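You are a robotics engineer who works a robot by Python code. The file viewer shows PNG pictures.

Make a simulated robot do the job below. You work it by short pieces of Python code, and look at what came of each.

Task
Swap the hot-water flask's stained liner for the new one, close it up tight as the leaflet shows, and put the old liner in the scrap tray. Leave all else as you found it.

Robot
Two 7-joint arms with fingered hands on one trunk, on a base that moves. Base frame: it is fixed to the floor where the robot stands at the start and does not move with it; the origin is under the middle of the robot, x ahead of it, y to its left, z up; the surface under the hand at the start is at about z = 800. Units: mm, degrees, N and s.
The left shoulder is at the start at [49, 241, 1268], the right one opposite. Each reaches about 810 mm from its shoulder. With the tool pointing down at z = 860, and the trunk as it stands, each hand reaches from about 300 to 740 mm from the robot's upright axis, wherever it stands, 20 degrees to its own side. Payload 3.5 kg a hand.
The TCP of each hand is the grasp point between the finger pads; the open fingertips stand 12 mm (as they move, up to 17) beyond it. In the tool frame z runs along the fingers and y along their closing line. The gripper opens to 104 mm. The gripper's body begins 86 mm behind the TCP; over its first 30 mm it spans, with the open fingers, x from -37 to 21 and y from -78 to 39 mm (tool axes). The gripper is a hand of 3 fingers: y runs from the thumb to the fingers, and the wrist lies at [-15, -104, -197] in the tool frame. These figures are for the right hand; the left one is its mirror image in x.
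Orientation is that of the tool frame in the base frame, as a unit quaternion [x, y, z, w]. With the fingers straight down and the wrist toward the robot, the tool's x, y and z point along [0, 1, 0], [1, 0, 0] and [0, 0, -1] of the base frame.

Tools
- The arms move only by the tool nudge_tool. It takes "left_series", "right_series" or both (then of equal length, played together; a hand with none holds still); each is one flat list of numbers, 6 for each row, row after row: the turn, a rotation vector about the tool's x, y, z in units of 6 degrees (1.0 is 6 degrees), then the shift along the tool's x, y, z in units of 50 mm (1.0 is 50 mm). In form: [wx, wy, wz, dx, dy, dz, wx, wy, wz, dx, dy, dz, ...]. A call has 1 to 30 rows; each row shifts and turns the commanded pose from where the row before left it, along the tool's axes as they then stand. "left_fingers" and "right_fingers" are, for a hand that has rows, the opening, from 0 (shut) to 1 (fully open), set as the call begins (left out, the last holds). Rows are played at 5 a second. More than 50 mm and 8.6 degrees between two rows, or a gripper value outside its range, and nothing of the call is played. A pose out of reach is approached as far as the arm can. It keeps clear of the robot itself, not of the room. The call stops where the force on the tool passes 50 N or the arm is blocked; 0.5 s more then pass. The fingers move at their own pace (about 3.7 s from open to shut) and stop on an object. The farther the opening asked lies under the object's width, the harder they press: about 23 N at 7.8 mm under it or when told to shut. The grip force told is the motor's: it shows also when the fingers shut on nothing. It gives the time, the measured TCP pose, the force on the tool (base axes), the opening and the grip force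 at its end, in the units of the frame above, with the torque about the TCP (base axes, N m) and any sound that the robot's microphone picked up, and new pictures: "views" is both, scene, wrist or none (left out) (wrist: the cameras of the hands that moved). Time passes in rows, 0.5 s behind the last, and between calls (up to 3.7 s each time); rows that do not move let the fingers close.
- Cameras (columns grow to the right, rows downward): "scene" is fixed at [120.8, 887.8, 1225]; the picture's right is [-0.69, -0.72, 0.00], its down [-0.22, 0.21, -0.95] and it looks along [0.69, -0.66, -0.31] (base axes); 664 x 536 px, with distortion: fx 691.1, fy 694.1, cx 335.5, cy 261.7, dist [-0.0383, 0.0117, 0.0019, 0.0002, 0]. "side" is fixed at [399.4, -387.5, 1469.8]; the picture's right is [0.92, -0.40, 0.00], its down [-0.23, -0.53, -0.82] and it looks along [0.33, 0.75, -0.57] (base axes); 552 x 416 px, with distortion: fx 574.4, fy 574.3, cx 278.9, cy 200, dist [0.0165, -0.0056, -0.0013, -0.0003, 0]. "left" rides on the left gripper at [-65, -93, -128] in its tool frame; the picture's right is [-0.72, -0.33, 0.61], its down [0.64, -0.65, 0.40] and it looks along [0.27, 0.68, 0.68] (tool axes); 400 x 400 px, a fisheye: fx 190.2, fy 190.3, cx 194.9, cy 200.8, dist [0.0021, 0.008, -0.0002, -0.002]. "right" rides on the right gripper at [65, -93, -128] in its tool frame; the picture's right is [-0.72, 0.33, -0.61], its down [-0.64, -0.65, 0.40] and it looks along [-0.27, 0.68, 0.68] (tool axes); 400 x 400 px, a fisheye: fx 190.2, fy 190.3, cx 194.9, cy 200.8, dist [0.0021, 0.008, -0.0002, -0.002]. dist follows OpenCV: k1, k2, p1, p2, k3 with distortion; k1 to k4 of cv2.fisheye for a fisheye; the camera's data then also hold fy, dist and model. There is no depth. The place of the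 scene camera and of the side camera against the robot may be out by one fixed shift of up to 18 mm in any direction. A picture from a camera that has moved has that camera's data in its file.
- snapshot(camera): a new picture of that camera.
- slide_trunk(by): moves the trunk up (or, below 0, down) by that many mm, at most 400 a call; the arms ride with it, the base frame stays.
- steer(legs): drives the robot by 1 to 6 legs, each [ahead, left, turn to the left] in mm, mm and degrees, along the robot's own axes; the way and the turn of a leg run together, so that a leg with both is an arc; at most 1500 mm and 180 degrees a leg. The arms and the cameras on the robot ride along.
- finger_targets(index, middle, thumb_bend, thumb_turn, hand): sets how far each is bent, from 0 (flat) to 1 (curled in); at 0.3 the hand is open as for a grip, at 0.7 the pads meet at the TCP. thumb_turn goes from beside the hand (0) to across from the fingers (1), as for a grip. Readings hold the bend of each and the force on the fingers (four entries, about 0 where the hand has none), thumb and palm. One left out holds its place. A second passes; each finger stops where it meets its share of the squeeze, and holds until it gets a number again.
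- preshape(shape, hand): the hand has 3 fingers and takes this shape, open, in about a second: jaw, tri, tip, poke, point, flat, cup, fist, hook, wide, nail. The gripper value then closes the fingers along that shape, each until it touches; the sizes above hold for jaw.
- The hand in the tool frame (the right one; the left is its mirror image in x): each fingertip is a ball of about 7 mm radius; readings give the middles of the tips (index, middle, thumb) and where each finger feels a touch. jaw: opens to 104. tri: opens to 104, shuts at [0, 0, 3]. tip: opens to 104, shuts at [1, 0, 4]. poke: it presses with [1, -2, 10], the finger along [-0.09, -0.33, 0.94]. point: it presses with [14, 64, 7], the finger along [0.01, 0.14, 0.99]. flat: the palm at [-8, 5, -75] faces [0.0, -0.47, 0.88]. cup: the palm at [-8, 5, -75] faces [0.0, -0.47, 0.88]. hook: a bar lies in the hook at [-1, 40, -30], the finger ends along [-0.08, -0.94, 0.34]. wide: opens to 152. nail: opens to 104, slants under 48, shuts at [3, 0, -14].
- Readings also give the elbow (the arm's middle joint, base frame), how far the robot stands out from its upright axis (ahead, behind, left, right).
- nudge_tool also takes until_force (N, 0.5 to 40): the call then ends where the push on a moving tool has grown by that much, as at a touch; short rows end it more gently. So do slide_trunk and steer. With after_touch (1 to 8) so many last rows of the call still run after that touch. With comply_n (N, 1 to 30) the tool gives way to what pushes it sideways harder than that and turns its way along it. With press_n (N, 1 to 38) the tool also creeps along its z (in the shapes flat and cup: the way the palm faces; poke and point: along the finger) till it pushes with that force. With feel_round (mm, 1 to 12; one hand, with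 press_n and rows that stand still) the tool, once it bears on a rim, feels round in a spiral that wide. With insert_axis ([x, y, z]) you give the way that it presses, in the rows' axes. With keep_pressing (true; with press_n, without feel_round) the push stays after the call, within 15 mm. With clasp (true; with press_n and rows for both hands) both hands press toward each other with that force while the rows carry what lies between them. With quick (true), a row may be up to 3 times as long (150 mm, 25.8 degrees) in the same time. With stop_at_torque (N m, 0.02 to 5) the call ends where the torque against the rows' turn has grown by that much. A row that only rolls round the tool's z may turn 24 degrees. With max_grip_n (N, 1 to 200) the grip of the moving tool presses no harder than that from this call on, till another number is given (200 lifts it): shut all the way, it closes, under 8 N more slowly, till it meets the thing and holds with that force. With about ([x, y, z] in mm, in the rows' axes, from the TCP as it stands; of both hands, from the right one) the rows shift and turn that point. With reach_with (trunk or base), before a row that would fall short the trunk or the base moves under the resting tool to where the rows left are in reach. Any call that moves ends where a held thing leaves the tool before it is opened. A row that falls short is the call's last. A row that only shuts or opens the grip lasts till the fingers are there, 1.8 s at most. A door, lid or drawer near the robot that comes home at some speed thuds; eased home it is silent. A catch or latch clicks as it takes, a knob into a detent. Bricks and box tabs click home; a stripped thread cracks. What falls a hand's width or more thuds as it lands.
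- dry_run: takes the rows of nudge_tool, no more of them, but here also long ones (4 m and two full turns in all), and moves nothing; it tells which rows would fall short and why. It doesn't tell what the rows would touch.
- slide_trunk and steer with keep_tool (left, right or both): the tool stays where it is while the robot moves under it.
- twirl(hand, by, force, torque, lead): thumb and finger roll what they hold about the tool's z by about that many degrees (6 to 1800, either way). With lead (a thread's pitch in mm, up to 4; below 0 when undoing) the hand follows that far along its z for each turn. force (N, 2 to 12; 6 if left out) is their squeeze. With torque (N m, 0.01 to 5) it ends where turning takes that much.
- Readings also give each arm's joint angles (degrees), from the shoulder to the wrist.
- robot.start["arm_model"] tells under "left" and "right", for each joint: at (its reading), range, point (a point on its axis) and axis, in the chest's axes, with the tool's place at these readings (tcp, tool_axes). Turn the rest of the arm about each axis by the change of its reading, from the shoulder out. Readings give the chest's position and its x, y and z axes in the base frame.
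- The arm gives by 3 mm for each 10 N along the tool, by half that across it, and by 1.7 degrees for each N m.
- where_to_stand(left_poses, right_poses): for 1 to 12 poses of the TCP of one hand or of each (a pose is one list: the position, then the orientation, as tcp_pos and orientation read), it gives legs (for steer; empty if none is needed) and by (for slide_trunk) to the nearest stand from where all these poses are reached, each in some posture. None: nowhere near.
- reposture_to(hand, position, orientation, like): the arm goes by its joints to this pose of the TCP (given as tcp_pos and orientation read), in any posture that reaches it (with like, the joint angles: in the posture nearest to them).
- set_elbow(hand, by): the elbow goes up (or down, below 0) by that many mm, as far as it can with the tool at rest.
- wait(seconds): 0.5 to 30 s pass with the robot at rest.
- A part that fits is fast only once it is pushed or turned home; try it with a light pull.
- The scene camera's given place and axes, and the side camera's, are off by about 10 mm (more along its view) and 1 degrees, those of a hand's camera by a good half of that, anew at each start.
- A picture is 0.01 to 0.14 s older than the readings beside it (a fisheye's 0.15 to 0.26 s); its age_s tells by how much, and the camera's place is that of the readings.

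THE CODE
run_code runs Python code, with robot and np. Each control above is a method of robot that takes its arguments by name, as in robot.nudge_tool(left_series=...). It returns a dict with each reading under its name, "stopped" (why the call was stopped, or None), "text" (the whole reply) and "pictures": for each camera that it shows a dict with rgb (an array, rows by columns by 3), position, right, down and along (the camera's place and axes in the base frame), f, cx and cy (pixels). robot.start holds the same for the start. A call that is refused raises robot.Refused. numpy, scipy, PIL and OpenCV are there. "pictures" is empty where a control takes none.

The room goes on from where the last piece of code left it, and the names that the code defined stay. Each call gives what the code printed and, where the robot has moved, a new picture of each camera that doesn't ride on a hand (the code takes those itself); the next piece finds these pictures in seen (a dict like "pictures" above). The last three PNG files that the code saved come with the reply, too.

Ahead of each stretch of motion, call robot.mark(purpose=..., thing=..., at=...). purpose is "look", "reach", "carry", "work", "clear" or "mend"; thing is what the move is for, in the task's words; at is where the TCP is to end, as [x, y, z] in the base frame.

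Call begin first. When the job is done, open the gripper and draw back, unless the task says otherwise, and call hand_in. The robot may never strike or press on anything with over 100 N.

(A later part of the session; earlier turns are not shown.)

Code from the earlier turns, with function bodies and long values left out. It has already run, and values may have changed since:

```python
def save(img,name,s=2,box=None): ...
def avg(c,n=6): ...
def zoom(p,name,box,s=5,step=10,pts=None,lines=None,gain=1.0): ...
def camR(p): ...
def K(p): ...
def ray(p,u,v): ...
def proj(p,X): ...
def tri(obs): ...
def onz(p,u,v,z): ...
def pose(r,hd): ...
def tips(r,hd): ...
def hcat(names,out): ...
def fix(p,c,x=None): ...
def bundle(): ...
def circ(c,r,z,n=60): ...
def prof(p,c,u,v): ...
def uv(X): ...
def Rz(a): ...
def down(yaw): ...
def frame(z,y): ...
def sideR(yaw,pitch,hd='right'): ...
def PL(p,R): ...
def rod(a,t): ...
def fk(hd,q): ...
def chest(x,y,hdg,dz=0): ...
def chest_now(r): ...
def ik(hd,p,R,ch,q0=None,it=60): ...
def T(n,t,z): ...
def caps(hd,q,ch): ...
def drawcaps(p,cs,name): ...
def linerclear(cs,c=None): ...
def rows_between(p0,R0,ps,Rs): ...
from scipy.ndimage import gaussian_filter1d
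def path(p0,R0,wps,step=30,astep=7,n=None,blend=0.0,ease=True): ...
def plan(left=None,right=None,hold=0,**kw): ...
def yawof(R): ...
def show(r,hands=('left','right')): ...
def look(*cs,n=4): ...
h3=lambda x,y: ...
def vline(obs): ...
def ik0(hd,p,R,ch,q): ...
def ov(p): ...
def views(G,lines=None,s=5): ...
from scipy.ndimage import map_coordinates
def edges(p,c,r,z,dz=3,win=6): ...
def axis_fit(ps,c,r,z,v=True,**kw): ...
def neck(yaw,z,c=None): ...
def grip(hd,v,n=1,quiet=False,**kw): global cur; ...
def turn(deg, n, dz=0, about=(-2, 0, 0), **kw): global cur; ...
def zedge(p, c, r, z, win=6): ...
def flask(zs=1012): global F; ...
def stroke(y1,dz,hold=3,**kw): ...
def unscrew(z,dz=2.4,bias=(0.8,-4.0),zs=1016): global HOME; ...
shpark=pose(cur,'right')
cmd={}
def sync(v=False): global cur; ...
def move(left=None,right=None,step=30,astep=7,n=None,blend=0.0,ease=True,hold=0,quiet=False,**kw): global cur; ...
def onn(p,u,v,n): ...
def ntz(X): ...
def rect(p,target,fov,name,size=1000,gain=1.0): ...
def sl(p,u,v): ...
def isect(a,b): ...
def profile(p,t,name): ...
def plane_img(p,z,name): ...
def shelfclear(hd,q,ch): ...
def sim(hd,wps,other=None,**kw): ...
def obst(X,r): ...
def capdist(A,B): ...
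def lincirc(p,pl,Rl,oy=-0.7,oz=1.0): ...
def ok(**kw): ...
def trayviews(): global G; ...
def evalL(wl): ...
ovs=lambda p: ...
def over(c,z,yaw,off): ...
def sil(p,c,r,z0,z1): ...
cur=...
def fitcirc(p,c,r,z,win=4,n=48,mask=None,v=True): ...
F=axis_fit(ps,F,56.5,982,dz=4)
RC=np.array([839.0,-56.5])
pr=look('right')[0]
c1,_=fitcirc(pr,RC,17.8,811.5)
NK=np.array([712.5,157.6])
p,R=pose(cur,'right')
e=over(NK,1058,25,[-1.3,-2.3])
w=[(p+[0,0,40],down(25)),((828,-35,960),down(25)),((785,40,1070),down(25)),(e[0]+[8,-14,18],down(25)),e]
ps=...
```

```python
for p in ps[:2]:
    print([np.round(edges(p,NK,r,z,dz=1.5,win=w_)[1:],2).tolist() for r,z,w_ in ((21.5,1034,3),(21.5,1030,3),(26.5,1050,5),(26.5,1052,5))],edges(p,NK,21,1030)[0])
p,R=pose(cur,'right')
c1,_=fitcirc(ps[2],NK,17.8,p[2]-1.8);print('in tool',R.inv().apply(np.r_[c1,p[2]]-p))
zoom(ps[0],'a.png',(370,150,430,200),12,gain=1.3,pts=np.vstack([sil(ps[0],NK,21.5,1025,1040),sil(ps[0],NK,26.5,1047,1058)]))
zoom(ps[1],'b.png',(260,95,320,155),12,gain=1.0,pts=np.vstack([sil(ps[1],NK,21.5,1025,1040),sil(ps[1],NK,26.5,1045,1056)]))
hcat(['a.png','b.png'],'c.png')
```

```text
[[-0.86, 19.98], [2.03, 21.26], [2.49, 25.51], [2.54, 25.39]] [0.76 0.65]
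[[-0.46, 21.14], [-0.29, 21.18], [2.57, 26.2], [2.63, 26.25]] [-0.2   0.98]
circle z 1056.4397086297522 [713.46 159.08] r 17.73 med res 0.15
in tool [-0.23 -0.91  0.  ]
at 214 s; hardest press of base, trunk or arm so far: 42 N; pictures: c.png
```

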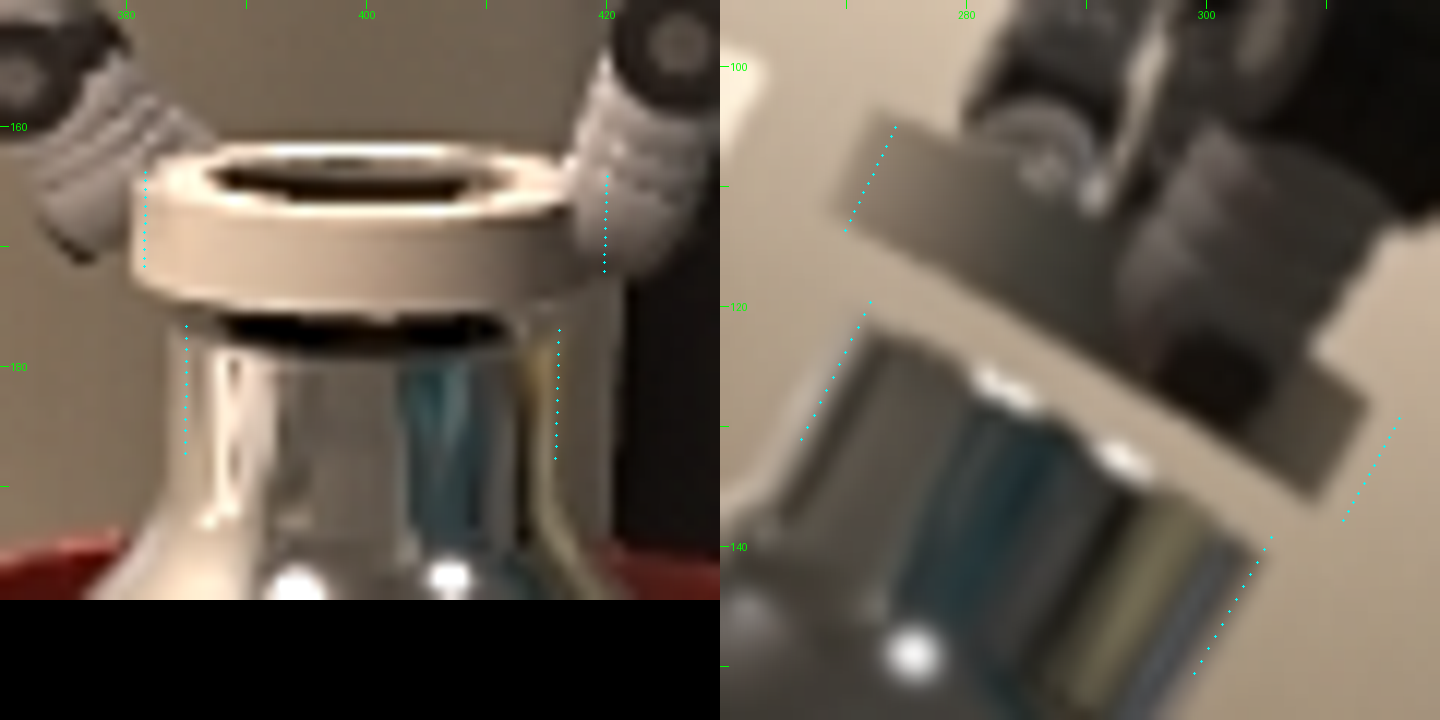

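```python
p,R=pose(cur,'right')
q=p+[0.3,-1.7,0]
move(right=[((q[0],q[1],1054),None),((q[0],q[1],1039),None)],step=3,ease=False,until_force=5,quiet=True);show(cur,['right']);sync(True)
ps=look('scene','left','right')
print('ring bottom/top',zedge(ps[0],NK,26.3,1033,4),zedge(ps[0],NK,26.3,1044,4))
zoom(ps[0],'a.png',(365,140,435,210),8,gain=1.3)
zoom(ps[1],'b.png',(255,85,335,165),7,gain=1.0)
zoom(ps[2],'d.png',(140,205,230,295),6,gain=1.0)
hcat(['a.png','b.png','d.png'],'c.png')
```

```text
t 216.3 stopped: stopped in row 7 (right hand): the force on the tool changed by as much as was asked; the commanded pose now lies on the row's line, as far along as the tool got {'left_touch': [[-5.4, 6.6, 2.1], [10.8, 7.3, 4.6], [0.4, -8.4, 2.3]], 'right_touch': [[5.5, 21.3, 3.8], [-8.2, 20.7, 4.2], [0.3, -28.4, 3.2]], "right joints allow a turn about the tool's z of": [120.0, -120.0], 'hardest press of base, trunk or arm so far': '42 N', 'stops so far': 1, 'stopped in row 7 (right hand)': "the force on the tool changed by as much as was asked; the commanded pose now lies on the row's line, as far along as the tool got"}
  right [ 716.   158.5 1045.3] z [-0.001, 0.003, -1.0] yaw 25.2 F [ 0.8 -0.5  1.5] T [-0.01  0.   -0.03] w 41.7 g 14.9 [10.   4.6  0.   0.1 14.6  0. ]
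     q [ 94.1  35.3 -93.9 102.3  53.7 -71.5  71.4] el [ 594.4 -178.7 1259.8] tips [[7.7, 27.0, 3.7], [-11.4, 25.3, 3.9], [-0.4, -33.2, 3.1]]
t 216.3 stopped: stopped in row 7 (right hand): the force on the tool changed by as much as was asked; the commanded pose now lies on the row's line, as far along as the tool got {'left_touch': [[-5.4, 6.6, 2.1], [10.8, 7.3, 4.6], [0.4, -8.4, 2.3]], 'right_touch': [[5.5, 21.3, 3.8], [-8.2, 20.7, 4.2], [0.3, -28.4, 3.2]], "right joints allow a turn about the tool's z of": [120.0, -120.0], 'hardest press of base, trunk or arm so far': '42 N', 'stops so far': 1, 'stopped in row 7 (right hand)': "the force on the tool changed by as much as was asked; the commanded pose now lies on the row's line, as far along as the tool got"}
  right [ 716.   158.5 1045.3] z [-0.001, 0.003, -1.0] yaw 25.2 F [ 0.8 -0.5  1.5] T [-0.01  0.   -0.03] w 41.7 g 14.9 [10.   4.6  0.   0.1 14.6  0. ]
     q [ 94.1  35.3 -93.9 102.3  53.7 -71.5  71.4] el [ 594.4 -178.7 1259.8] tips [[7.7, 27.0, 3.7], [-11.4, 25.3, 3.9], [-0.4, -33.2, 3.1]]
settled left [611.1  162.35 923.15] read [610.6 163.2 923.7] -> [610.82 162.82 923.42]
settled right [ 715.18  158.51 1044.93] read [ 716.   158.5 1045.3] -> [ 715.59  158.5  1045.12]
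ring bottom/top 1032.07 1045.5
at 216 s; hardest press of base, trunk or arm so far: 42 N; pictures: scene, side, c.png
```

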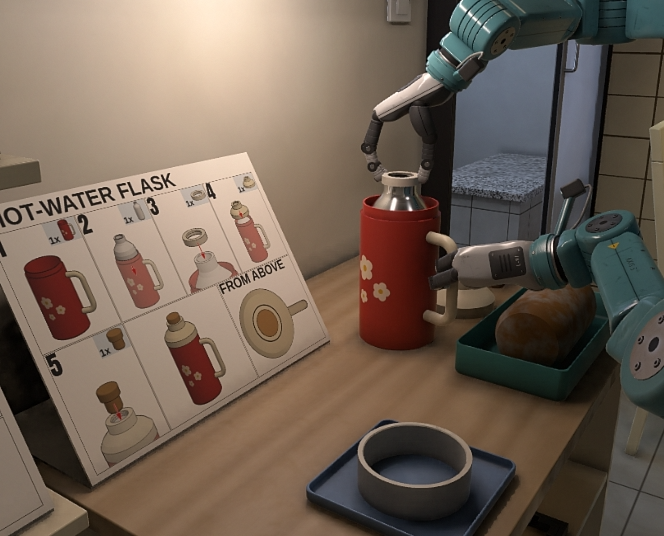

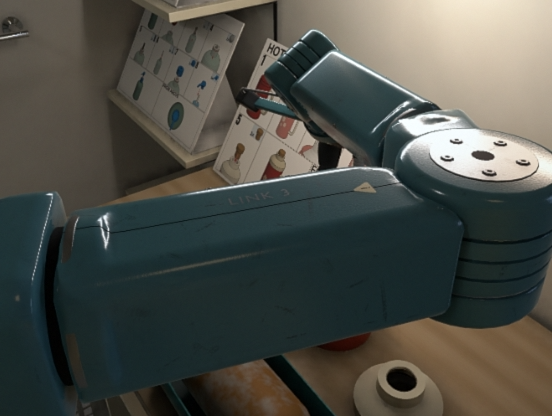

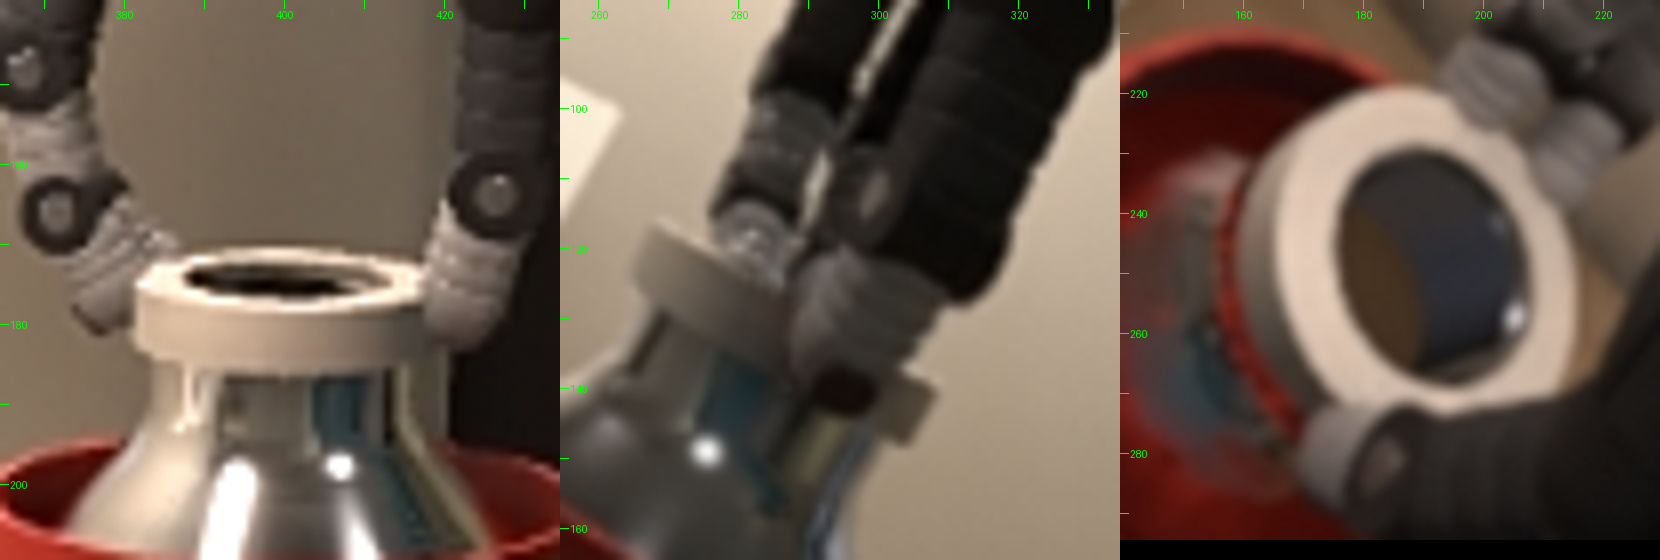

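```python
robot.mark(purpose='work',thing='seal ring',at=[715,158,1043])
move(right=[(pose(cur,'right')[0]+[-0.3,0,-1.8],None)],n=2,hold=2,quiet=True);show(cur,['right'])
ps=look('scene','left','side','right')
print('ring bottom/top',zedge(ps[0],NK,26.3,1033,4),zedge(ps[0],NK,26.3,1044,4))
print(shpark)
sc=shpark[0]+shpark[1].apply([0,2,0])
for p,nm in zip(ps[1:],'abd'):
    c1,r1=fitcirc(p,sc,18,860.5,win=5)
    u=proj(p,np.array([[sc[0],sc[1],845]]))[0]
    h=45
    zoom(p,nm+'.png',(int(u[0])-h,int(u[1])-h,int(u[0])+h,int(u[1])+h),6,pts=np.vstack([proj(p,circ(c1,r1,860.5,24)),proj(p,circ(c1,30,860.5,24))]),gain=1.3)
hcat(['a.png','b.png','d.png'],'c.png')
```

```text
t 217.6 stopped: None {'left_mean force': [0.7, -0.01, 0.1], 'left_touch': [[-5.5, 6.7, 2.0], [10.6, 6.5, 5.2], [0.2, -8.0, 1.9]], 'right_mean force': [-0.18, -0.28, 3.72], 'right_touch': [[5.9, 21.8, 4.0], [-8.8, 19.9, 4.1], [0.2, -28.4, 3.0]], "right joints allow a turn about the tool's z of": [120.0, -120.0], 'hardest press of base, trunk or arm so far': '42 N', 'stops so far': 1}
  right [ 716.   158.5 1044.9] z [-0.001, 0.003, -1.0] yaw 25.2 F [-0.4 -0.1  3.4] T [ 0.    0.04 -0.01] w 41.7 g 14.9 [10.   4.7  0.1  0.  14.8  0.1]
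     q [ 94.   35.3 -93.9 102.2  53.6 -71.5  71.4] el [ 594.4 -178.7 1259.8] tips [[7.7, 27.0, 3.7], [-11.4, 25.3, 3.9], [-0.4, -33.2, 3.1]]
ring bottom/top 1032.07 1045.48
(array([715.54,  -9.19, 855.7 ]), Rotation.from_matrix(array([[-0.76,  0.64,  0.  ],
                            [ 0.64,  0.76, -0.  ],
                            [-0.  , -0.  , -1.  ]])))
circle z 860.5 [713.88  -7.92] r 23.78 med res 1.24
circle z 860.5 [716.6   -6.36] r 18.92 med res 0.19
circle z 860.5 [715.96  -4.55] r 17.56 med res 0.15
at 218 s; hardest press of base, trunk or arm so far: 42 N; pictures: scene, side, c.png
```

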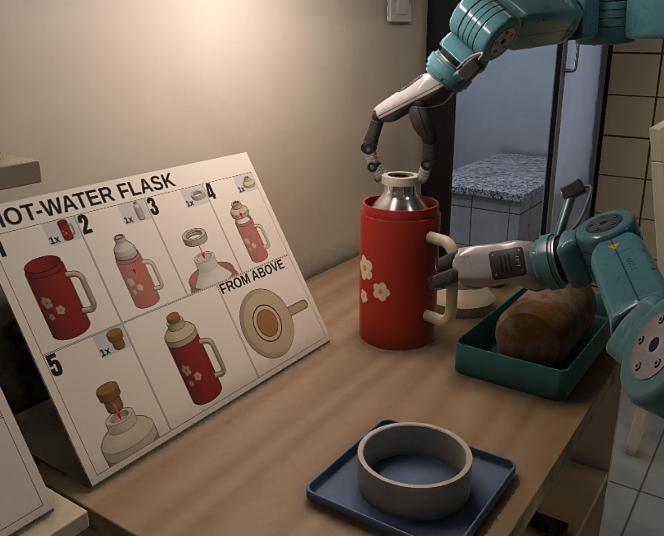

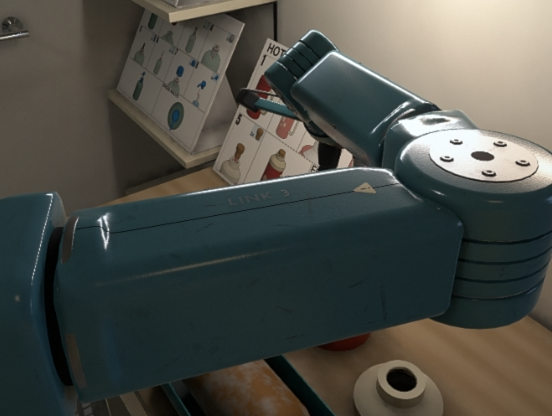

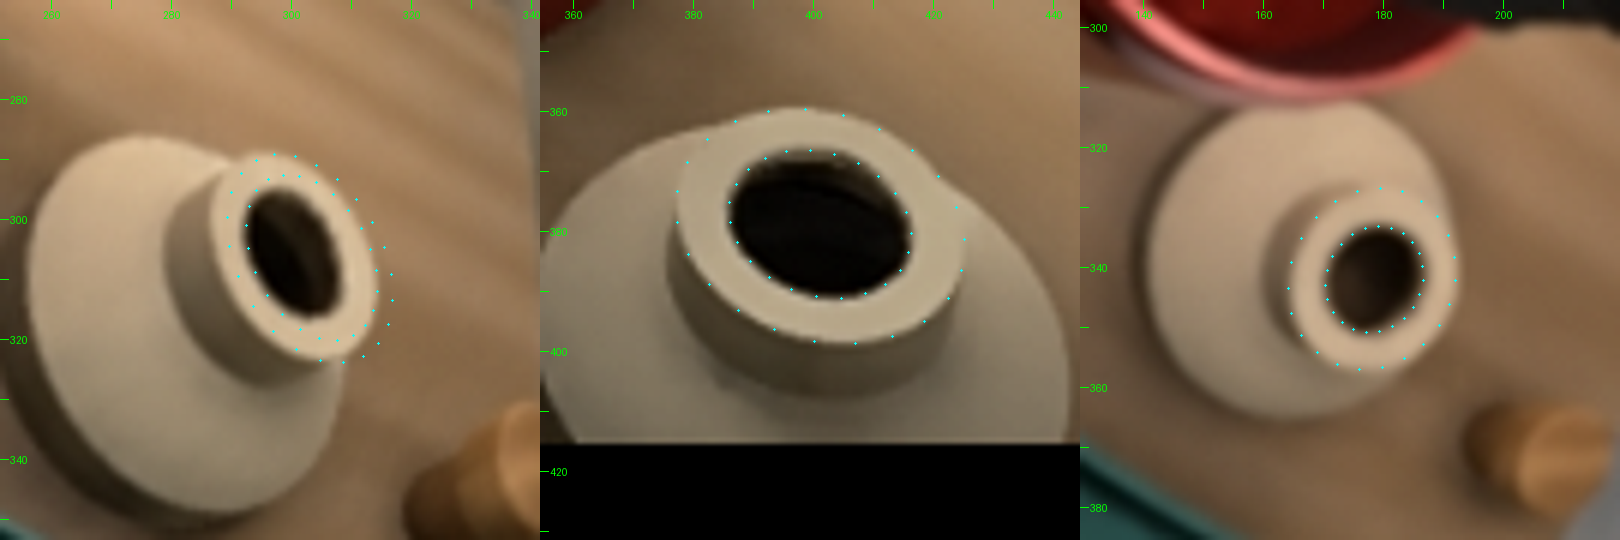

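```python
SC=np.array([716.6,-6.8])
robot.mark(purpose='reach',thing='flask shoulder',at=[717,-7,855])
sync();p,R=pose(cur,'right')
e=neck(50,878,SC)
w=[(p+[0,0,30],down(25)),((718,60,1060),down(35)),((717,-7,975),down(47)),e]
sim('right',w,step=30,blend=1)
if ok(right=w,step=30,blend=1):
    a=plan(right=w,step=30,blend=1)['right_series']
    cur=robot.nudge_tool(right_series=[0.0]*18+a,right_fingers=0.76);cmd['right']=e;show(cur,['right'])
    sync(True)
    ps=look('scene','left','side','right')
    c1,r1=fitcirc(ps[3],SC,18.5,860.5,win=4)
    print('ring bottom/top',zedge(ps[0],NK,26.3,1033,4),zedge(ps[0],NK,26.3,1044,4))
    zoom(ps[0],'a.png',(365,150,435,220),7,gain=1.3)
    zoom(ps[1],'b.png',(250,100,320,170),7,gain=1.0)
    zoom(ps[3],'d.png',(130,180,250,300),4,pts=proj(ps[3],circ(c1,r1,860.5,24)))
    hcat(['a.png','b.png','d.png'],'c.png')
```

```text
right [ 716.  153. 1054.] [ 95.  36. -93. 103.  55. -72.  71.] 0.0 [ 595. -182. 1267.] liner 278 shelf 134
right [ 717.  115. 1067.] [ 96.  45. -93. 108.  58. -69.  63.] 0.0 [ 585. -225. 1272.] liner 320 shelf 126
right [ 718.   63. 1052.] [ 95.  55. -94. 113.  60. -62.  53.] 0.0 [ 564. -278. 1266.] liner 364 shelf 140
right [ 717.   24. 1014.] [ 91.  63. -96. 113.  61. -52.  42.] 0.0 [ 543. -312. 1253.] liner 392 shelf 172
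right [717.  -2. 965.] [ 86.  66. -99. 110.  61. -41.  31.] 0.0 [ 531. -326. 1239.] liner 411 shelf 213
right [716.  -6. 910.] [  79.   64. -102.  105.   56.  -33.   31.] 0.0 [ 534. -318. 1220.] liner 409 shelf 263
right [716.  -6. 878.] [  76.   61. -103.  101.   54.  -29.   31.] 0.0 [ 537. -310. 1207.] liner 409 shelf 271
t 222.4 stopped: None {'left_touch': [[-5.9, 5.6, 2.0], [10.1, 7.1, 3.7], [-0.1, -8.4, 1.8]], "right joints allow a turn about the tool's z of": [170.0, 0.0], 'hardest press of base, trunk or arm so far': '42 N', 'stops so far': 1}
  right [715.4  -6.2 873.3] z [-0.004, -0.005, -1.0] yaw 49.8 F [ 0.3  0.3 -0.3] T [ 0.   -0.03 -0.02] w 80.5 g 0.1 [0.  0.  0.  0.  0.1 0.1]
     q [  75.    61.2 -102.2  100.5   52.9  -29.4   32.2] el [ 538.9 -307.4 1202.9] tips [[6.4, 46.5, 4.4], [-11.0, 45.4, 3.8], [-0.4, -48.0, 2.4]]
settled left [611.13 162.47 922.95] read [610.6 163.3 923.5] -> [610.79 162.8  923.26]
settled right [715.01  -7.86 874.21] read [715.4  -6.2 873.3] -> [715.6   -6.66 875.88]
circle z 860.5 [717.4   -7.53] r 18.60 med res 0.14
ring bottom/top 1032.17 1045.46
at 222 s; hardest press of base, trunk or arm so far: 42 N; pictures: scene, side, c.png
```

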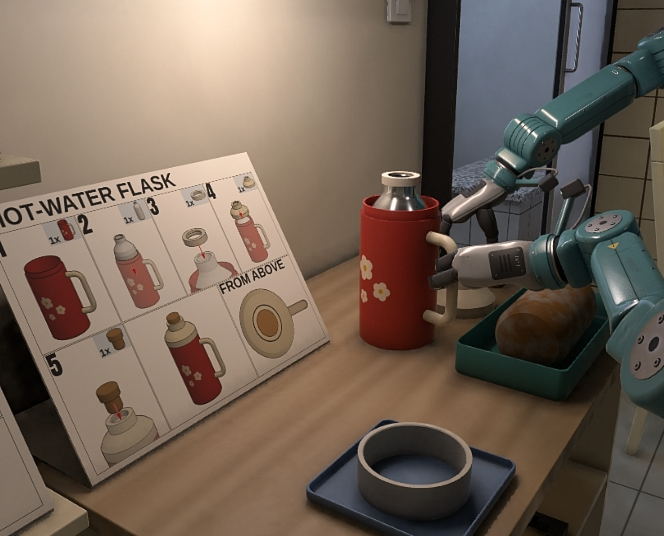

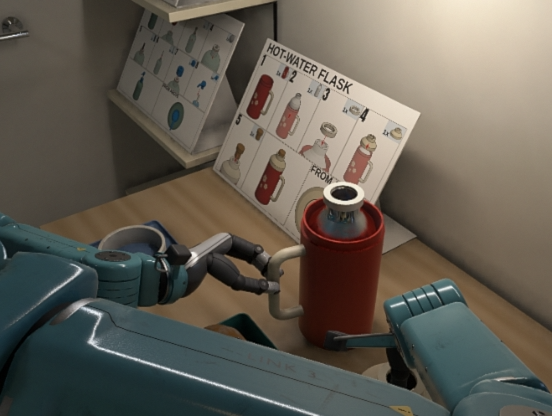

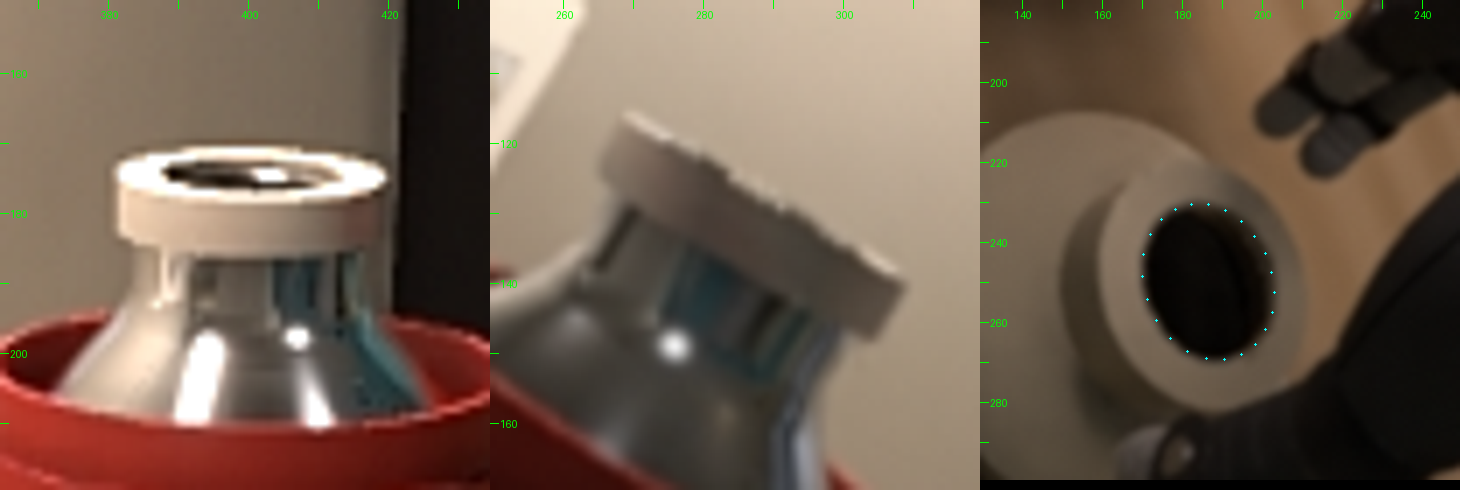

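```python
cur=dict(cur);cur['right_tcp_pos']=np.array([715.2,-7.0,873.7]);cmd.pop('right',None)
SC=np.array([717.0,-7.3])
move(right=[neck(50,854.5,SC)],step=8,quiet=True)
grip('right',0.3,max_grip_n=200,quiet=True);show(cur,['right']);sync(True)
ps=look('scene','left','side','right')
c1,r1=fitcirc(ps[3],SC,18.5,860.5,win=4)
p,R=pose(cur,'right');print('in tool',R.inv().apply(np.r_[c1,860.5]-p))
F=axis_fit(ps[:3],F,56.5,982,dz=4);RG=axis_fit(ps[:3],F,26.3,1037,dz=2,win=3)
w=[(p+[0,0,50],down(52)),((717,-5,1010),down(75)),((715,50,1120),down(100)),neck(128,1118),neck(130,1106)]
print(ok(right=w,step=30,astep=8,blend=1))
sim('right',w+[neck(130,1053),neck(40,1052),neck(-70,1051)],step=30,astep=8,blend=0)
```

```text
t 225.0 stopped: None {'left_mean force': [0.04, 0.02, 0.15], 'left_touch': [[-5.0, 7.5, 2.7], [10.0, 7.4, 3.4], [-0.7, -9.3, 2.0]], 'right_mean force': [0.03, 0.21, 0.12], 'right_touch': [[5.2, 28.2, 4.0], [-8.6, 29.0, 4.6], [0.1, -30.9, 3.3]], "right joints allow a turn about the tool's z of": [180.0, 0.0], 'hardest press of base, trunk or arm so far': '42 N', 'stops so far': 1}
  right [715.5  -7.  856.6] z [-0.002, -0.006, -1.0] yaw 50.1 F [1.1 0.5 0.3] T [-0.04  0.    0.02] w 49.5 g 22.7 [13.4  9.3  0.   0.  22.9  0. ]
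     q [  72.9   59.8 -102.3   97.9   51.7  -27.3   32. ] el [ 542.  -302.3 1195.9] tips [[7.1, 32.1, 4.0], [-11.0, 33.1, 3.4], [-0.5, -35.7, 2.7]]
settled left [611.09 162.4  922.91] read [610.6 163.3 923.5] -> [610.82 162.82 923.23]
settled right [714.77  -5.97 857.78] read [715.5  -7.  856.6] -> [715.76  -6.64 855.85]
circle z 860.5 [715.71  -7.99] r 18.83 med res 0.17
in tool [-0.84 -1.08 -4.65]
axis z 982 [711.44 156.92] res [-0.27  0.34 -0.32] r [56.93 56.52 56.64]
axis z 1037 [710.93 158.1 ] res [ 0.07 -0.09  0.09] r [27.64 26.14 24.3 ]
True
right [716.  -7. 872.] [  75.   61. -103.  100.   54.  -28.   30.] 0.0 [ 538. -309. 1203.] liner 410 shelf 272
right [716.  -6. 931.] [  85.   65. -105.  104.   73.  -32.   11.] 0.0 [ 534. -321. 1234.] liner 414 shelf 238
right [717.  -5. 990.] [  93.   66. -103.  102.   97.  -40.  -17.] 0.0 [ 533. -326. 1255.] liner 406 shelf 176
right [ 716.   12. 1045.] [ 97.  63. -98.  98. 110. -52. -33.] 0.0 [ 544. -311. 1269.] liner 389 shelf 115
right [ 715.   39. 1098.] [101.  56. -93.  90. 118. -63. -44.] 0.0 [ 562. -280. 1285.] liner 374 shelf 57
right [ 714.   84. 1119.] [101.  45. -91.  78. 124. -72. -56.] 0.0 [ 585. -225. 1292.] liner 343 shelf 29
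right [ 711.  143. 1118.] [100.  29. -89.  61. 127. -82. -71.] 0.0 [ 598. -143. 1290.] liner 297 shelf 29
right [ 711.  156. 1073.] [ 95.  24. -90.  54. 126. -83. -80.] 0.0 [ 598. -118. 1268.] liner 270 shelf 75
right [ 711.  157. 1053.] [ 94.  29. -91.  63. 124. -72. -69.] 0.0 [ 598. -144. 1260.] liner 266 shelf 95
right [ 711.  157. 1053.] [ 96.  35. -95.  75. 119. -60. -50.] 0.0 [ 596. -174. 1268.] liner 271 shelf 95
right [ 711.  157. 1053.] [ 100.   38. -100.   85.  110.  -49.  -27.] 0.0 [ 593. -194. 1282.] liner 278 shelf 98
right [ 711.  157. 1052.] [ 105.   39. -109.   93.   97.  -41.    2.] 0.0 [ 590. -201. 1304.] liner 288 shelf 107
right [ 711.  157. 1052.] [ 111.   38. -115.   99.   80.  -41.   34.] 0.0 [ 587. -196. 1324.] liner 298 shelf 118
right [ 711.  158. 1052.] [ 112.   36. -116.  103.   67.  -48.   61.] 0.0 [ 588. -184. 1332.] liner 296 shelf 129
right [ 711.  157. 1052.] [ 112.   32. -116.  103.   62.  -59.   81.] 0.0 [ 589. -165. 1335.] liner 272 shelf 137
right [ 711.  157. 1052.] [ 112.   27. -115.  102.   63.  -70.   96.] 0.0 [ 590. -139. 1337.] liner 254 shelf 136
right [ 711.  157. 1052.] [ 111.   22. -115.   97.   66.  -79.  109.] 0.0 [ 589. -111. 1337.] liner 246 shelf 131
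right [ 712.  157. 1051.] [ 110.   17. -114.   91.   71.  -88.  120.] 0.0 [ 586.  -84. 1332.] liner 248 shelf 130
right [ 712.  157. 1051.] [ 108.   12. -113.   82.   77.  -95.  129.] 0.0 [ 582.  -57. 1325.] liner 260 shelf 127
right [ 712.  157. 1051.] [ 106.    7. -112.   72.   82. -102.  137.] 0.0 [ 576.  -33. 1314.] liner 264 shelf 116
right [ 712.  157. 1051.] [ 104.    3. -111.   61.   87. -107.  143.] 0.0 [ 569.  -12. 1303.] liner 266 shelf 107
right [ 712.  157. 1051.] [ 103.    2. -111.   59.   87. -108.  144.] 0.0 [ 567.   -8. 1301.] liner 267 shelf 105
at 225 s; hardest press of base, trunk or arm so far: 42 N; pictures: scene, side
```

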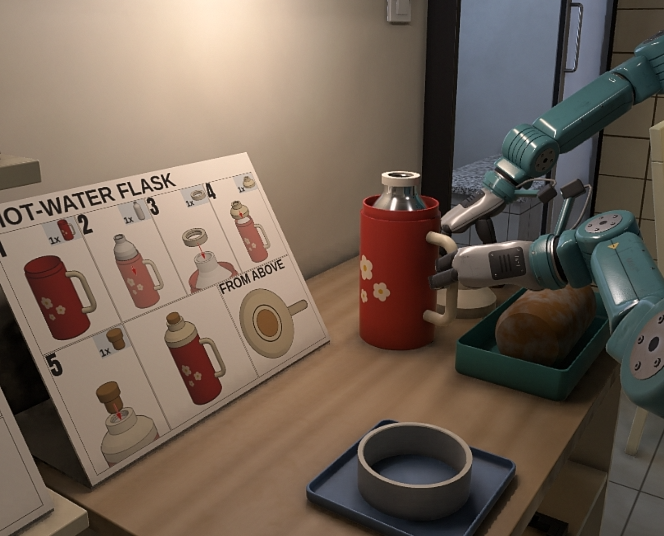

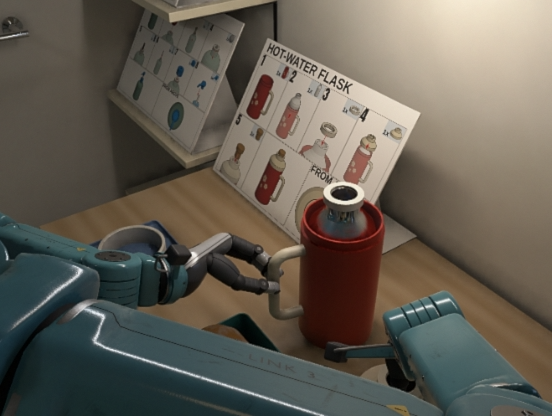

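```python
robot.mark(purpose='carry',thing='flask shoulder',at=[712,157,1054])
F=np.array([712.3,157.0])
p,R=pose(cur,'right')
w=[(p+[0,0,50],down(51)),((714,-5,1020),down(58)),((708,45,1118),down(66)),(np.r_[F+[0,-25],1117],down(76)),neck(86,1110),neck(120,1069)]
sim('right',w,step=30,astep=8,blend=.6)
if ok(right=w,step=30,astep=8,blend=.6):
    move(right=w,step=30,astep=8,blend=.6,quiet=True);show(cur,['right']);sync(True)
    ps=look('scene','left','right')
    Fs=axis_fit(ps[:2],F,56.5,982,dz=4);Ss=axis_fit(ps[:2],F,57.5,1024,dz=3)
    print([(zedge(p,Ss,57.5,1014,4),zedge(p,Ss,57.5,1034,5)) for p in ps[:2]])
    zoom(ps[0],'a.png',(350,130,450,240),6,gain=1.3)
    zoom(ps[1],'b.png',(215,90,340,220),5,gain=1.2)
    zoom(ps[2],'d.png',(110,180,250,320),4)
    hcat(['a.png','b.png','d.png'],'c.png')
```

```text
right [716.  -7. 871.] [  75.   61. -102.  100.   54.  -29.   31.] 0.0 [ 537. -309. 1203.] liner 409 shelf 273
right [715.  -6. 928.] [  83.   65. -102.  106.   64.  -34.   23.] 0.0 [ 533. -323. 1229.] liner 417 shelf 245
right [715.  -5. 984.] [  90.   68. -101.  109.   75.  -40.   14.] 0.0 [ 527. -332. 1250.] liner 414 shelf 192
right [ 713.    5. 1038.] [ 96.  67. -98. 110.  84. -47.   7.] 0.0 [ 529. -331. 1266.] liner 406 shelf 142
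right [ 710.   30. 1088.] [101.  64. -94. 108.  91. -53.   4.] 0.0 [ 541. -315. 1282.] liner 392 shelf 97
right [ 709.   69. 1117.] [103.  56. -92. 103.  95. -57.   1.] 0.0 [ 560. -283. 1294.] liner 368 shelf 66
right [ 712.  123. 1116.] [102.  46. -92.  95.  98. -56.  -5.] 0.0 [ 581. -234. 1295.] liner 328 shelf 51
right [ 712.  155. 1106.] [ 98.  39. -89.  84. 107. -60. -25.] 0.0 [ 593. -195. 1283.] liner 296 shelf 46
right [ 712.  157. 1088.] [ 94.  35. -86.  74. 115. -67. -47.] 0.0 [ 597. -173. 1267.] liner 282 shelf 60
right [ 712.  157. 1072.] [ 92.  30. -84.  65. 119. -75. -64.] 0.0 [ 598. -147. 1256.] liner 272 shelf 76
right [ 712.  157. 1069.] [ 92.  29. -84.  63. 119. -77. -67.] 0.0 [ 598. -142. 1254.] liner 271 shelf 79
t 229.4 stopped: None {'left_touch': [[-5.0, 6.2, 2.0], [10.0, 6.7, 3.3], [-1.4, -8.8, 1.5]], 'right_touch': [[5.0, 27.7, 3.4], [-8.7, 27.8, 4.1], [0.6, -31.1, 4.8]], "right joints allow a turn about the tool's z of": [220.0, -30.0], 'hardest press of base, trunk or arm so far': '42 N', 'stops so far': 1}
  right [ 712.7  156.5 1067.6] z [0.002, 0.009, -1.0] yaw 119.8 F [-1.2  0.2 -0.7] T [0.02 0.   0.03] w 48.3 g 23.1 [13.2  9.2  0.   0.  22.   0.1]
     q [ 91.2  29.  -83.2  62.9 118.7 -76.8 -66.9] el [ 598.1 -143.5 1254.1] tips [[7.1, 32.1, 4.0], [-10.1, 31.8, 4.2], [0.2, -36.1, 3.4]]
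settled left [611.17 162.34 922.91] read [610.6 163.2 923.5] -> [610.85 162.8  923.22]
settled right [ 711.38  153.64 1070.41] read [ 712.7  156.5 1067.6] -> [ 711.82  155.84 1069.  ]
axis z 982 [712.4  156.72] res [-0.  0.] r [56.66 56.71]
axis z 1024 [713.94 156.8 ] res [0. 0.] r [57.97 57.93]
[(np.float64(1013.84), np.float64(1031.93)), (np.float64(1012.26), np.float64(1030.96))]
at 229 s; hardest press of base, trunk or arm so far: 42 N; pictures: scene, side, c.png
```

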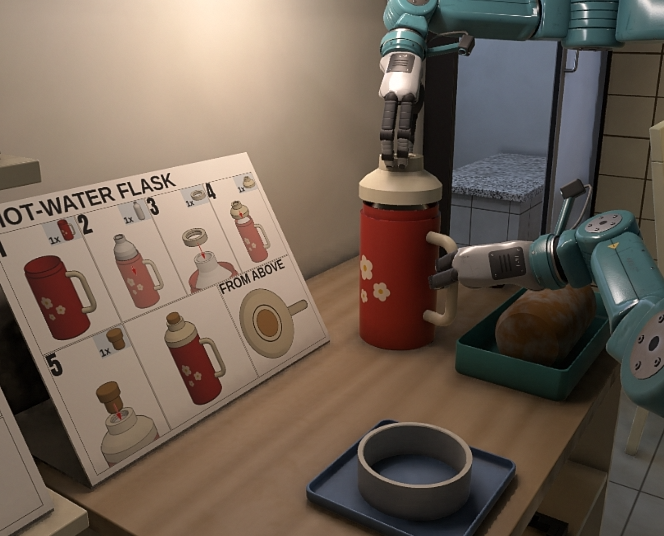

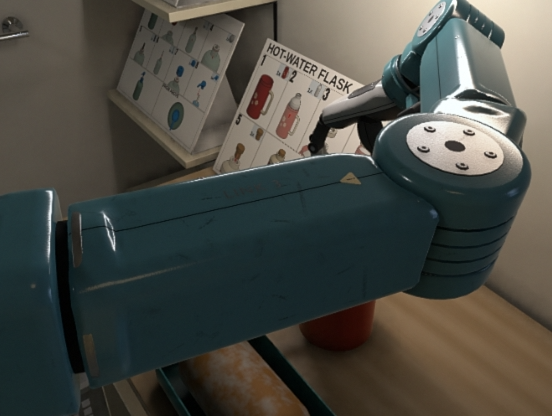

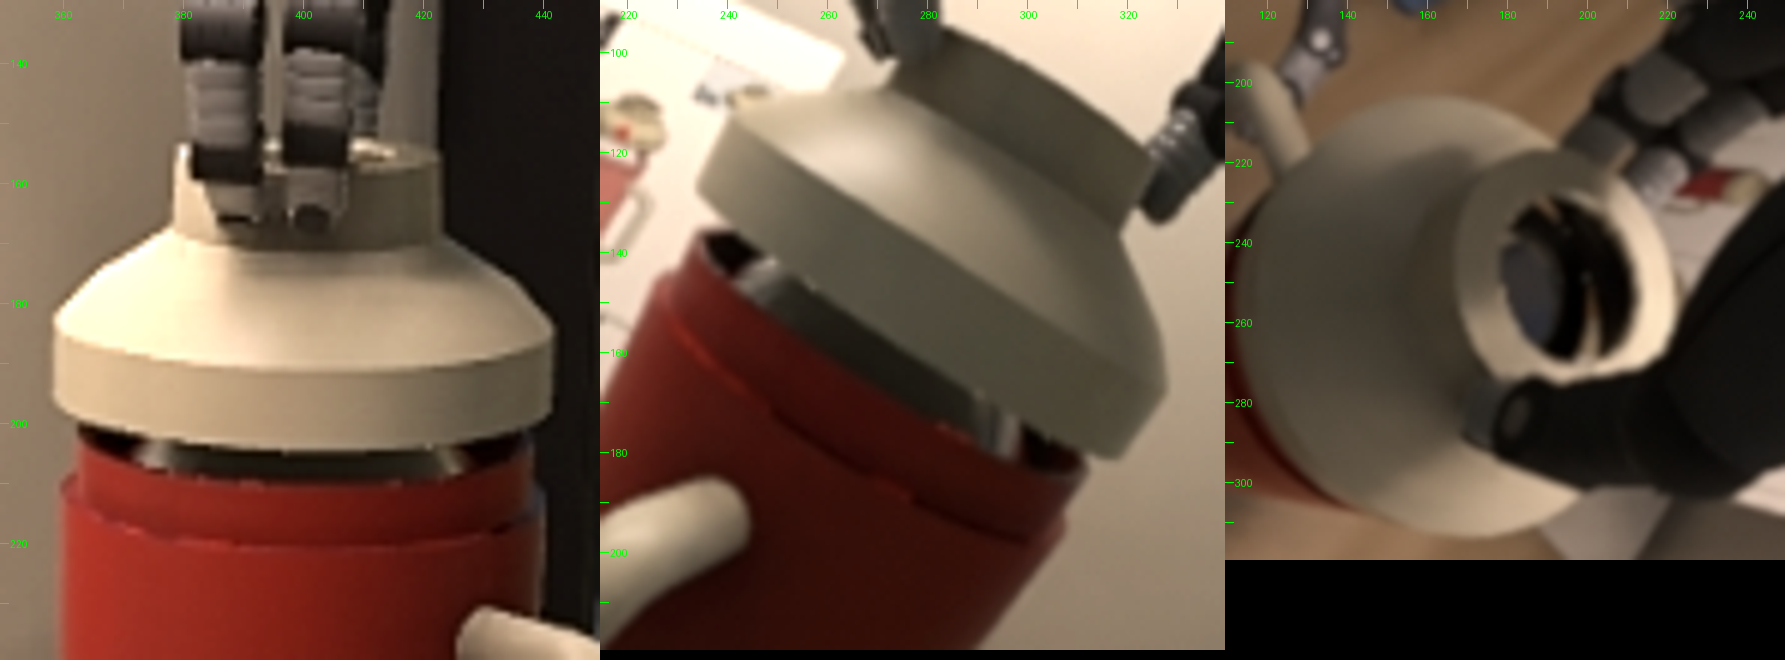

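```python
p,R=pose(cur,'right')
q=p+[-1.7,0.2,0]
move(right=[((q[0],q[1],1064),down(120)),((q[0],q[1],1046),down(120))],step=3,ease=False,until_force=5,quiet=True);sync(True)
print(cur['text'][-400:])
def chk(zs):
    global ps
    ps=look('scene','left','right')
    Fs=axis_fit(ps[:2],F,56.5,980,dz=4);Ss=axis_fit(ps[:2],F,57.9,zs-9,dz=3)
    print('skirt bottom/top',[(zedge(p,Ss,57.5,zs-18,6),zedge(p,Ss,57.5,zs,6)) for p in ps[:2]])
    zoom(ps[0],'a.png',(350,140,450,250),6,gain=1.3)
    zoom(ps[1],'b.png',(205,95,335,225),5,gain=1.2)
    zoom(ps[2],'d.png',(110,180,250,320),4)
    hcat(['a.png','b.png','d.png'],'c.png')
    return Fs,Ss
Fs,Ss=chk(pose(cur,'right')[0][2]-37)
```

```text
t 231.1 stopped: stopped in row 6 (right hand): the force on the tool changed by as much as was asked; the commanded pose now lies on the row's line, as far along as the tool got {'left_touch': [[-5.2, 6.7, 2.0], [10.0, 7.4, 3.9], [-1.0, -8.3, 2.2]], 'right_touch': [[5.3, 28.3, 4.3], [-8.6, 27.9, 4.0], [-0.2, -30.5, 3.2]], "right joints allow a turn about the tool's z of": [220.0, -30.0], 'hardest press of base, trunk or arm so far': '42 N', 'stops so far': 1, 'stopped in row 6 (right hand)': "the force on the tool changed by as much as was asked; the commanded pose now lies on the row's line, as far along as the tool got"}
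  right [ 710.4  157.3 1060.6] z [-0.002, -0.001, -1.0] yaw 120.1 F [ 0.4 -0.4  1.2] T [ 0.   -0.05  0.03] w 48.3 g 23.2 [13.5  9.4  0.1  0.  22.5  0. ]
     q [ 90.2  28.5 -83.   62.6 118.2 -76.8 -67.3] el [ 597.4 -143.4 1252.6] tips [[6.0, 31.2, 4.1], [-10.1, 31.8, 4.2], [0.2, -36.1, 3.4]]
settled left [611.08 162.41 922.92] read [610.6 163.2 923.5] -> [610.85 162.8  923.21]
settled right [ 709.11  154.55 1061.87] read [ 710.4  157.3 1060.6] -> [ 709.75  155.92 1061.24]
2.4]
stands out: [626.0, 240.0, 312.0, 427.0]
chest position: [185.3, 76.8, 1268.5]
chest axes: [[0.9211, 0.3806, -0.0826], [-0.3819, 0.9242, 0.0], [0.0764, 0.0315, 0.9966]]
hardest press of base, trunk or arm so far: 42 N
stops so far: 1
stopped in row 6 (right hand): the force on the tool changed by as much as was asked; the commanded pose now lies on the row's line, as far along as the tool got
axis z 980 [712.16 156.91] res [-0. -0.] r [56.66 56.7 ]
axis z 1015.2368372702135 [712.74 157.26] res [0. 0.] r [58.02 57.88]
skirt bottom/top [(np.float64(1005.59), np.float64(1023.66)), (np.float64(1002.03), np.float64(1020.82))]
at 231 s; hardest press of base, trunk or arm so far: 42 N; pictures: scene, side, c.png
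```

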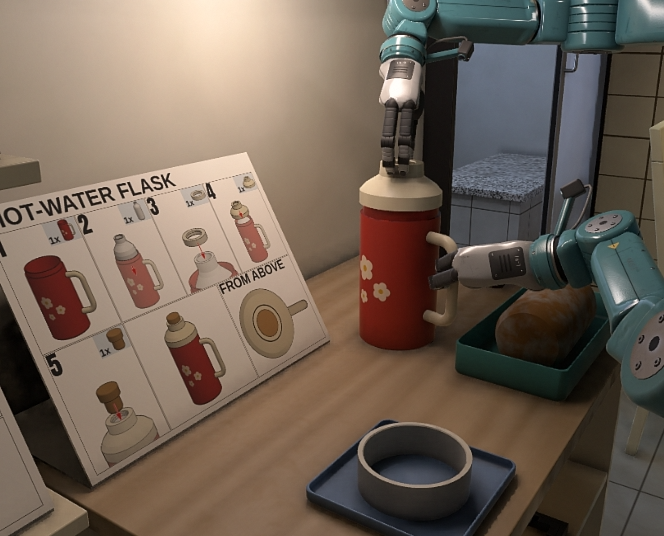

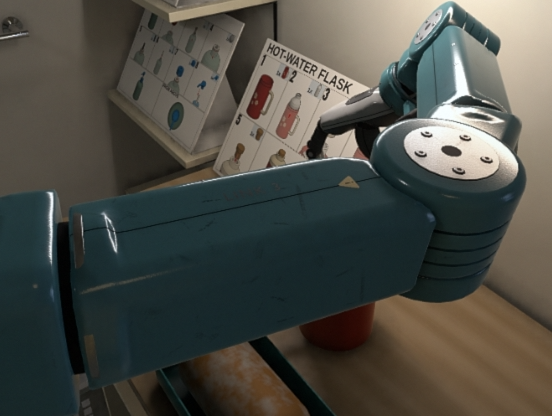

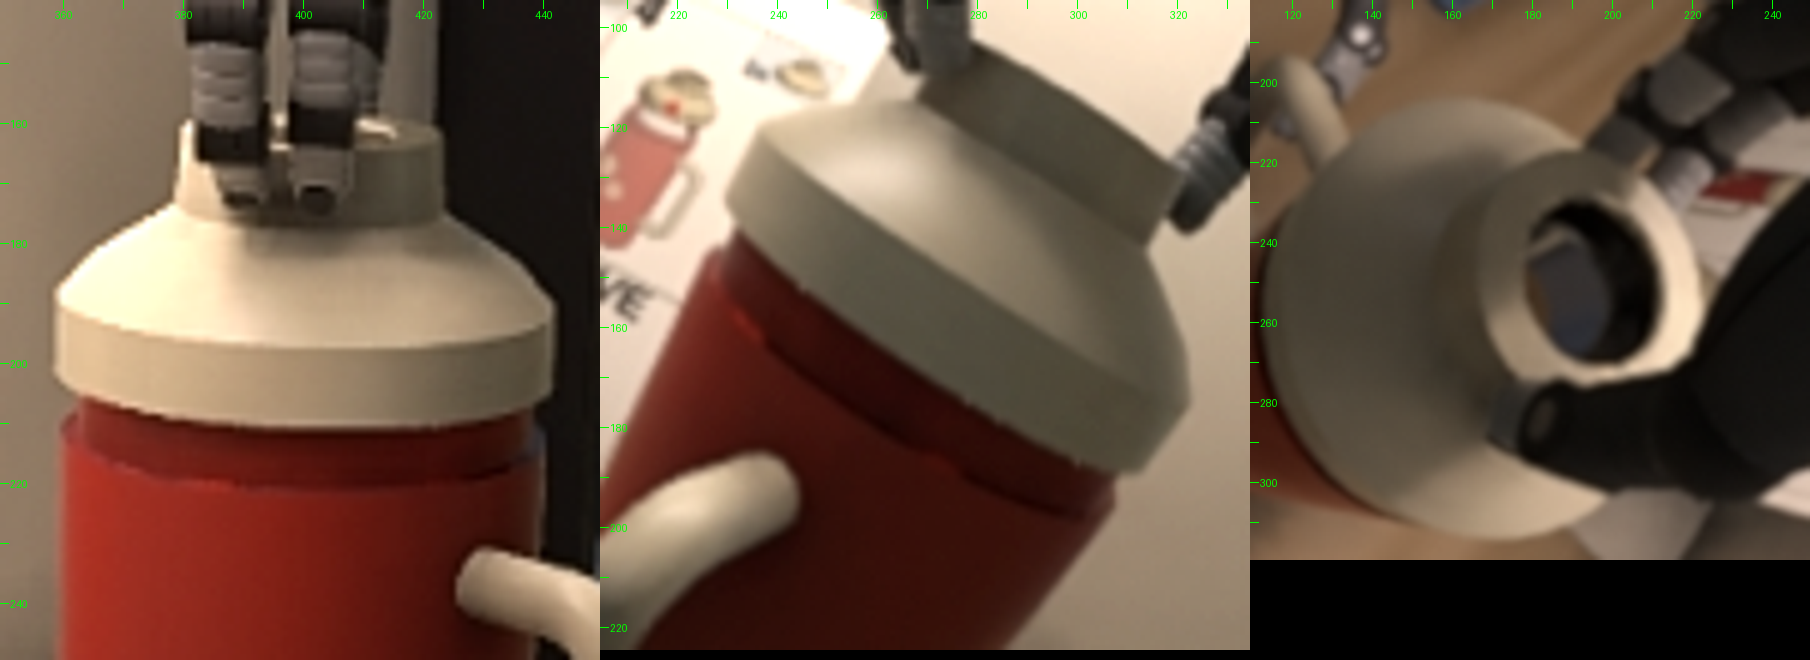

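```python
ps=look('scene','left',n=8)
for z,r in ((960,56.5),(972,56.5),(984,56.5),(996,53.5),(999,53.5),(1009,57.9),(1013,57.9),(1017,57.9),(1055,30.5)):
    axis_fit(ps,F,r,z,dz=1.5,win=3)
def ztilt(p,c,r,z,win=4,A=np.linspace(-1.1,1.1,7)):
    o=p['position'];a0=np.arctan2(o[1]-c[1],o[0]-c[0]);s=np.arange(-win,win+.01,.2);out=[]
    for b in A:
        acc=0
        for a in a0+b+np.linspace(-.15,.15,11):
            u=proj(p,np.c_[np.full(len(s),c[0]+r*np.cos(a)),np.full(len(s),c[1]+r*np.sin(a)),z+s])
            acc=acc+np.array([map_coordinates(p['rgb'][...,k].astype(float),[u[:,1],u[:,0]],order=1) for k in range(3)])
        g=np.linalg.norm(gaussian_filter1d(acc,4,axis=1,order=1,mode='nearest'),axis=0);w=np.clip(g-.6*g.max(),0,None);w[np.abs(s-s[g.argmax()])>2.5]=0
        out.append(z+(w@s)/w.sum())
    print('  ang',np.degrees(a0+A).round()%360,'z',np.round(out,1));return np.array(out)
for p,z in zip(ps,(1005.6,1002)):
    a=ztilt(p,Ss,57.9,z);b=ztilt(p,Fs,56.6,z-14);print(a-b)
```

```text
axis z 960 [711.52 156.89] res [-0. -0.] r [57.33 56.57]
axis z 972 [712.24 156.95] res [-0.  0.] r [56.64 56.65]
axis z 984 [712.28 156.94] res [ 0. -0.] r [56.64 56.73]
axis z 996 [711.59 156.51] res [0. 0.] r [52.55 53.38]
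axis z 999 [713.12 156.  ] res [0. 0.] r [54.14 55.09]
axis z 1009 [712.56 157.52] res [-0.  0.] r [57.98 57.89]
axis z 1013 [712.63 157.32] res [ 0. -0.] r [58.06 57.88]
axis z 1017 [712.84 157.22] res [-0.  0.] r [57.98 57.88]
axis z 1055 [711.89 156.98] res [0. 0.] r [30.34 32.03]
  ang [ 68.  89. 110. 131. 152. 173. 194.] z [1005.7 1006.  1005.9 1005.8 1005.2 1004.4 1003.9]
  ang [ 68.  89. 110. 131. 152. 173. 194.] z [991.8 991.8 992.  991.5 991.3 990.2 992. ]
[13.87 14.16 13.91 14.3  13.9  14.19 11.9 ]
  ang [128. 149. 170. 191. 212. 233. 254.] z [1003.6 1003.4 1002.7 1002.1 1001.3 1000.6 1000.6]
  ang [128. 149. 170. 191. 212. 233. 254.] z [990.9 990.7 988.2 988.2 988.1 987.7 991. ]
[12.72 12.73 14.52 13.92 13.2  12.83  9.63]
at 231 s; hardest press of base, trunk or arm so far: 42 N; pictures: none, as the robot has not moved
```

```python
p,R=pose(cur,'right')
d=R.inv().apply([-0.8,-0.7,0])/50
cur=robot.nudge_tool(right_series=[0,0,0,d[0],d[1],0]+[0,0,0,0,0,1.5/50]*7,until_force=6);cmd.pop('right',None);show(cur);sync(True)
Fs,Ss=chk(pose(cur,'right')[0][2]-37.5)
```

```text
t 232.8 stopped: stopped in row 6 (right hand): the force on the tool changed by as much as was asked; the commanded pose now lies on the row's line, as far along as the tool got {'left_touch': [[-5.0, 6.3, 2.3], [10.4, 7.6, 5.4], [0.1, -9.5, 1.4]], 'right_touch': [[4.0, 27.0, 3.8], [-9.7, 27.9, 3.6], [0.3, -31.7, 4.2]], "right joints allow a turn about the tool's z of": [220.0, -40.0], 'hardest press of base, trunk or arm so far': '42 N', 'stops so far': 1, 'stopped in row 6 (right hand)': "the force on the tool changed by as much as was asked; the commanded pose now lies on the row's line, as far along as the tool got"}
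  left [612.3 162.9 923.3] z [0.784, -0.403, -0.472] yaw 62.7 F [-1.   0.5  0.3] T [ 0.06  0.03 -0.01] w 12.5 g 10.5 [5.6 3.9 0.1 0.  9.1 0. ]
     q [ 29.4   8.1 -74.9  98.5 -38.1 -72.2 146.7] el [228.7 371.1 991.8] tips [[-6.2, 11.7, 2.7], [10.6, 11.5, 4.5], [-0.3, -14.4, 2.8]]
  right [ 708.6  155.1 1060. ] z [-0.001, 0.002, -1.0] yaw 120.1 F [ 1.7 -0.2  1.8] T [ 0.02 -0.05 -0.01] w 48.3 g 23.3 [13.8  9.6  0.   0.  22.9  0.1]
     q [ 90.   29.  -82.8  63.7 117.9 -76.4 -66.8] el [ 596.5 -144.9 1247.1] tips [[4.9, 31.1, 3.8], [-10.1, 31.8, 4.2], [0.2, -36.1, 3.4]]
settled left [610.84 162.43 922.99] read [612.3 162.9 923.3] -> [611.21 162.73 923.18]
settled right [ 707.26  154.91 1061.49] read [ 708.6  155.1 1060. ] -> [ 707.93  155.   1060.74]
axis z 980 [711.94 156.97] res [-0. -0.] r [56.56 56.74]
axis z 1014.2437023498392 [712.01 156.85] res [-0. -0.] r [57.99 57.86]
skirt bottom/top [(np.float64(1005.42), np.float64(1023.54)), (np.float64(1001.16), np.float64(1020.07))]
at 233 s; hardest press of base, trunk or arm so far: 42 N; pictures: scene, side, c.png
```

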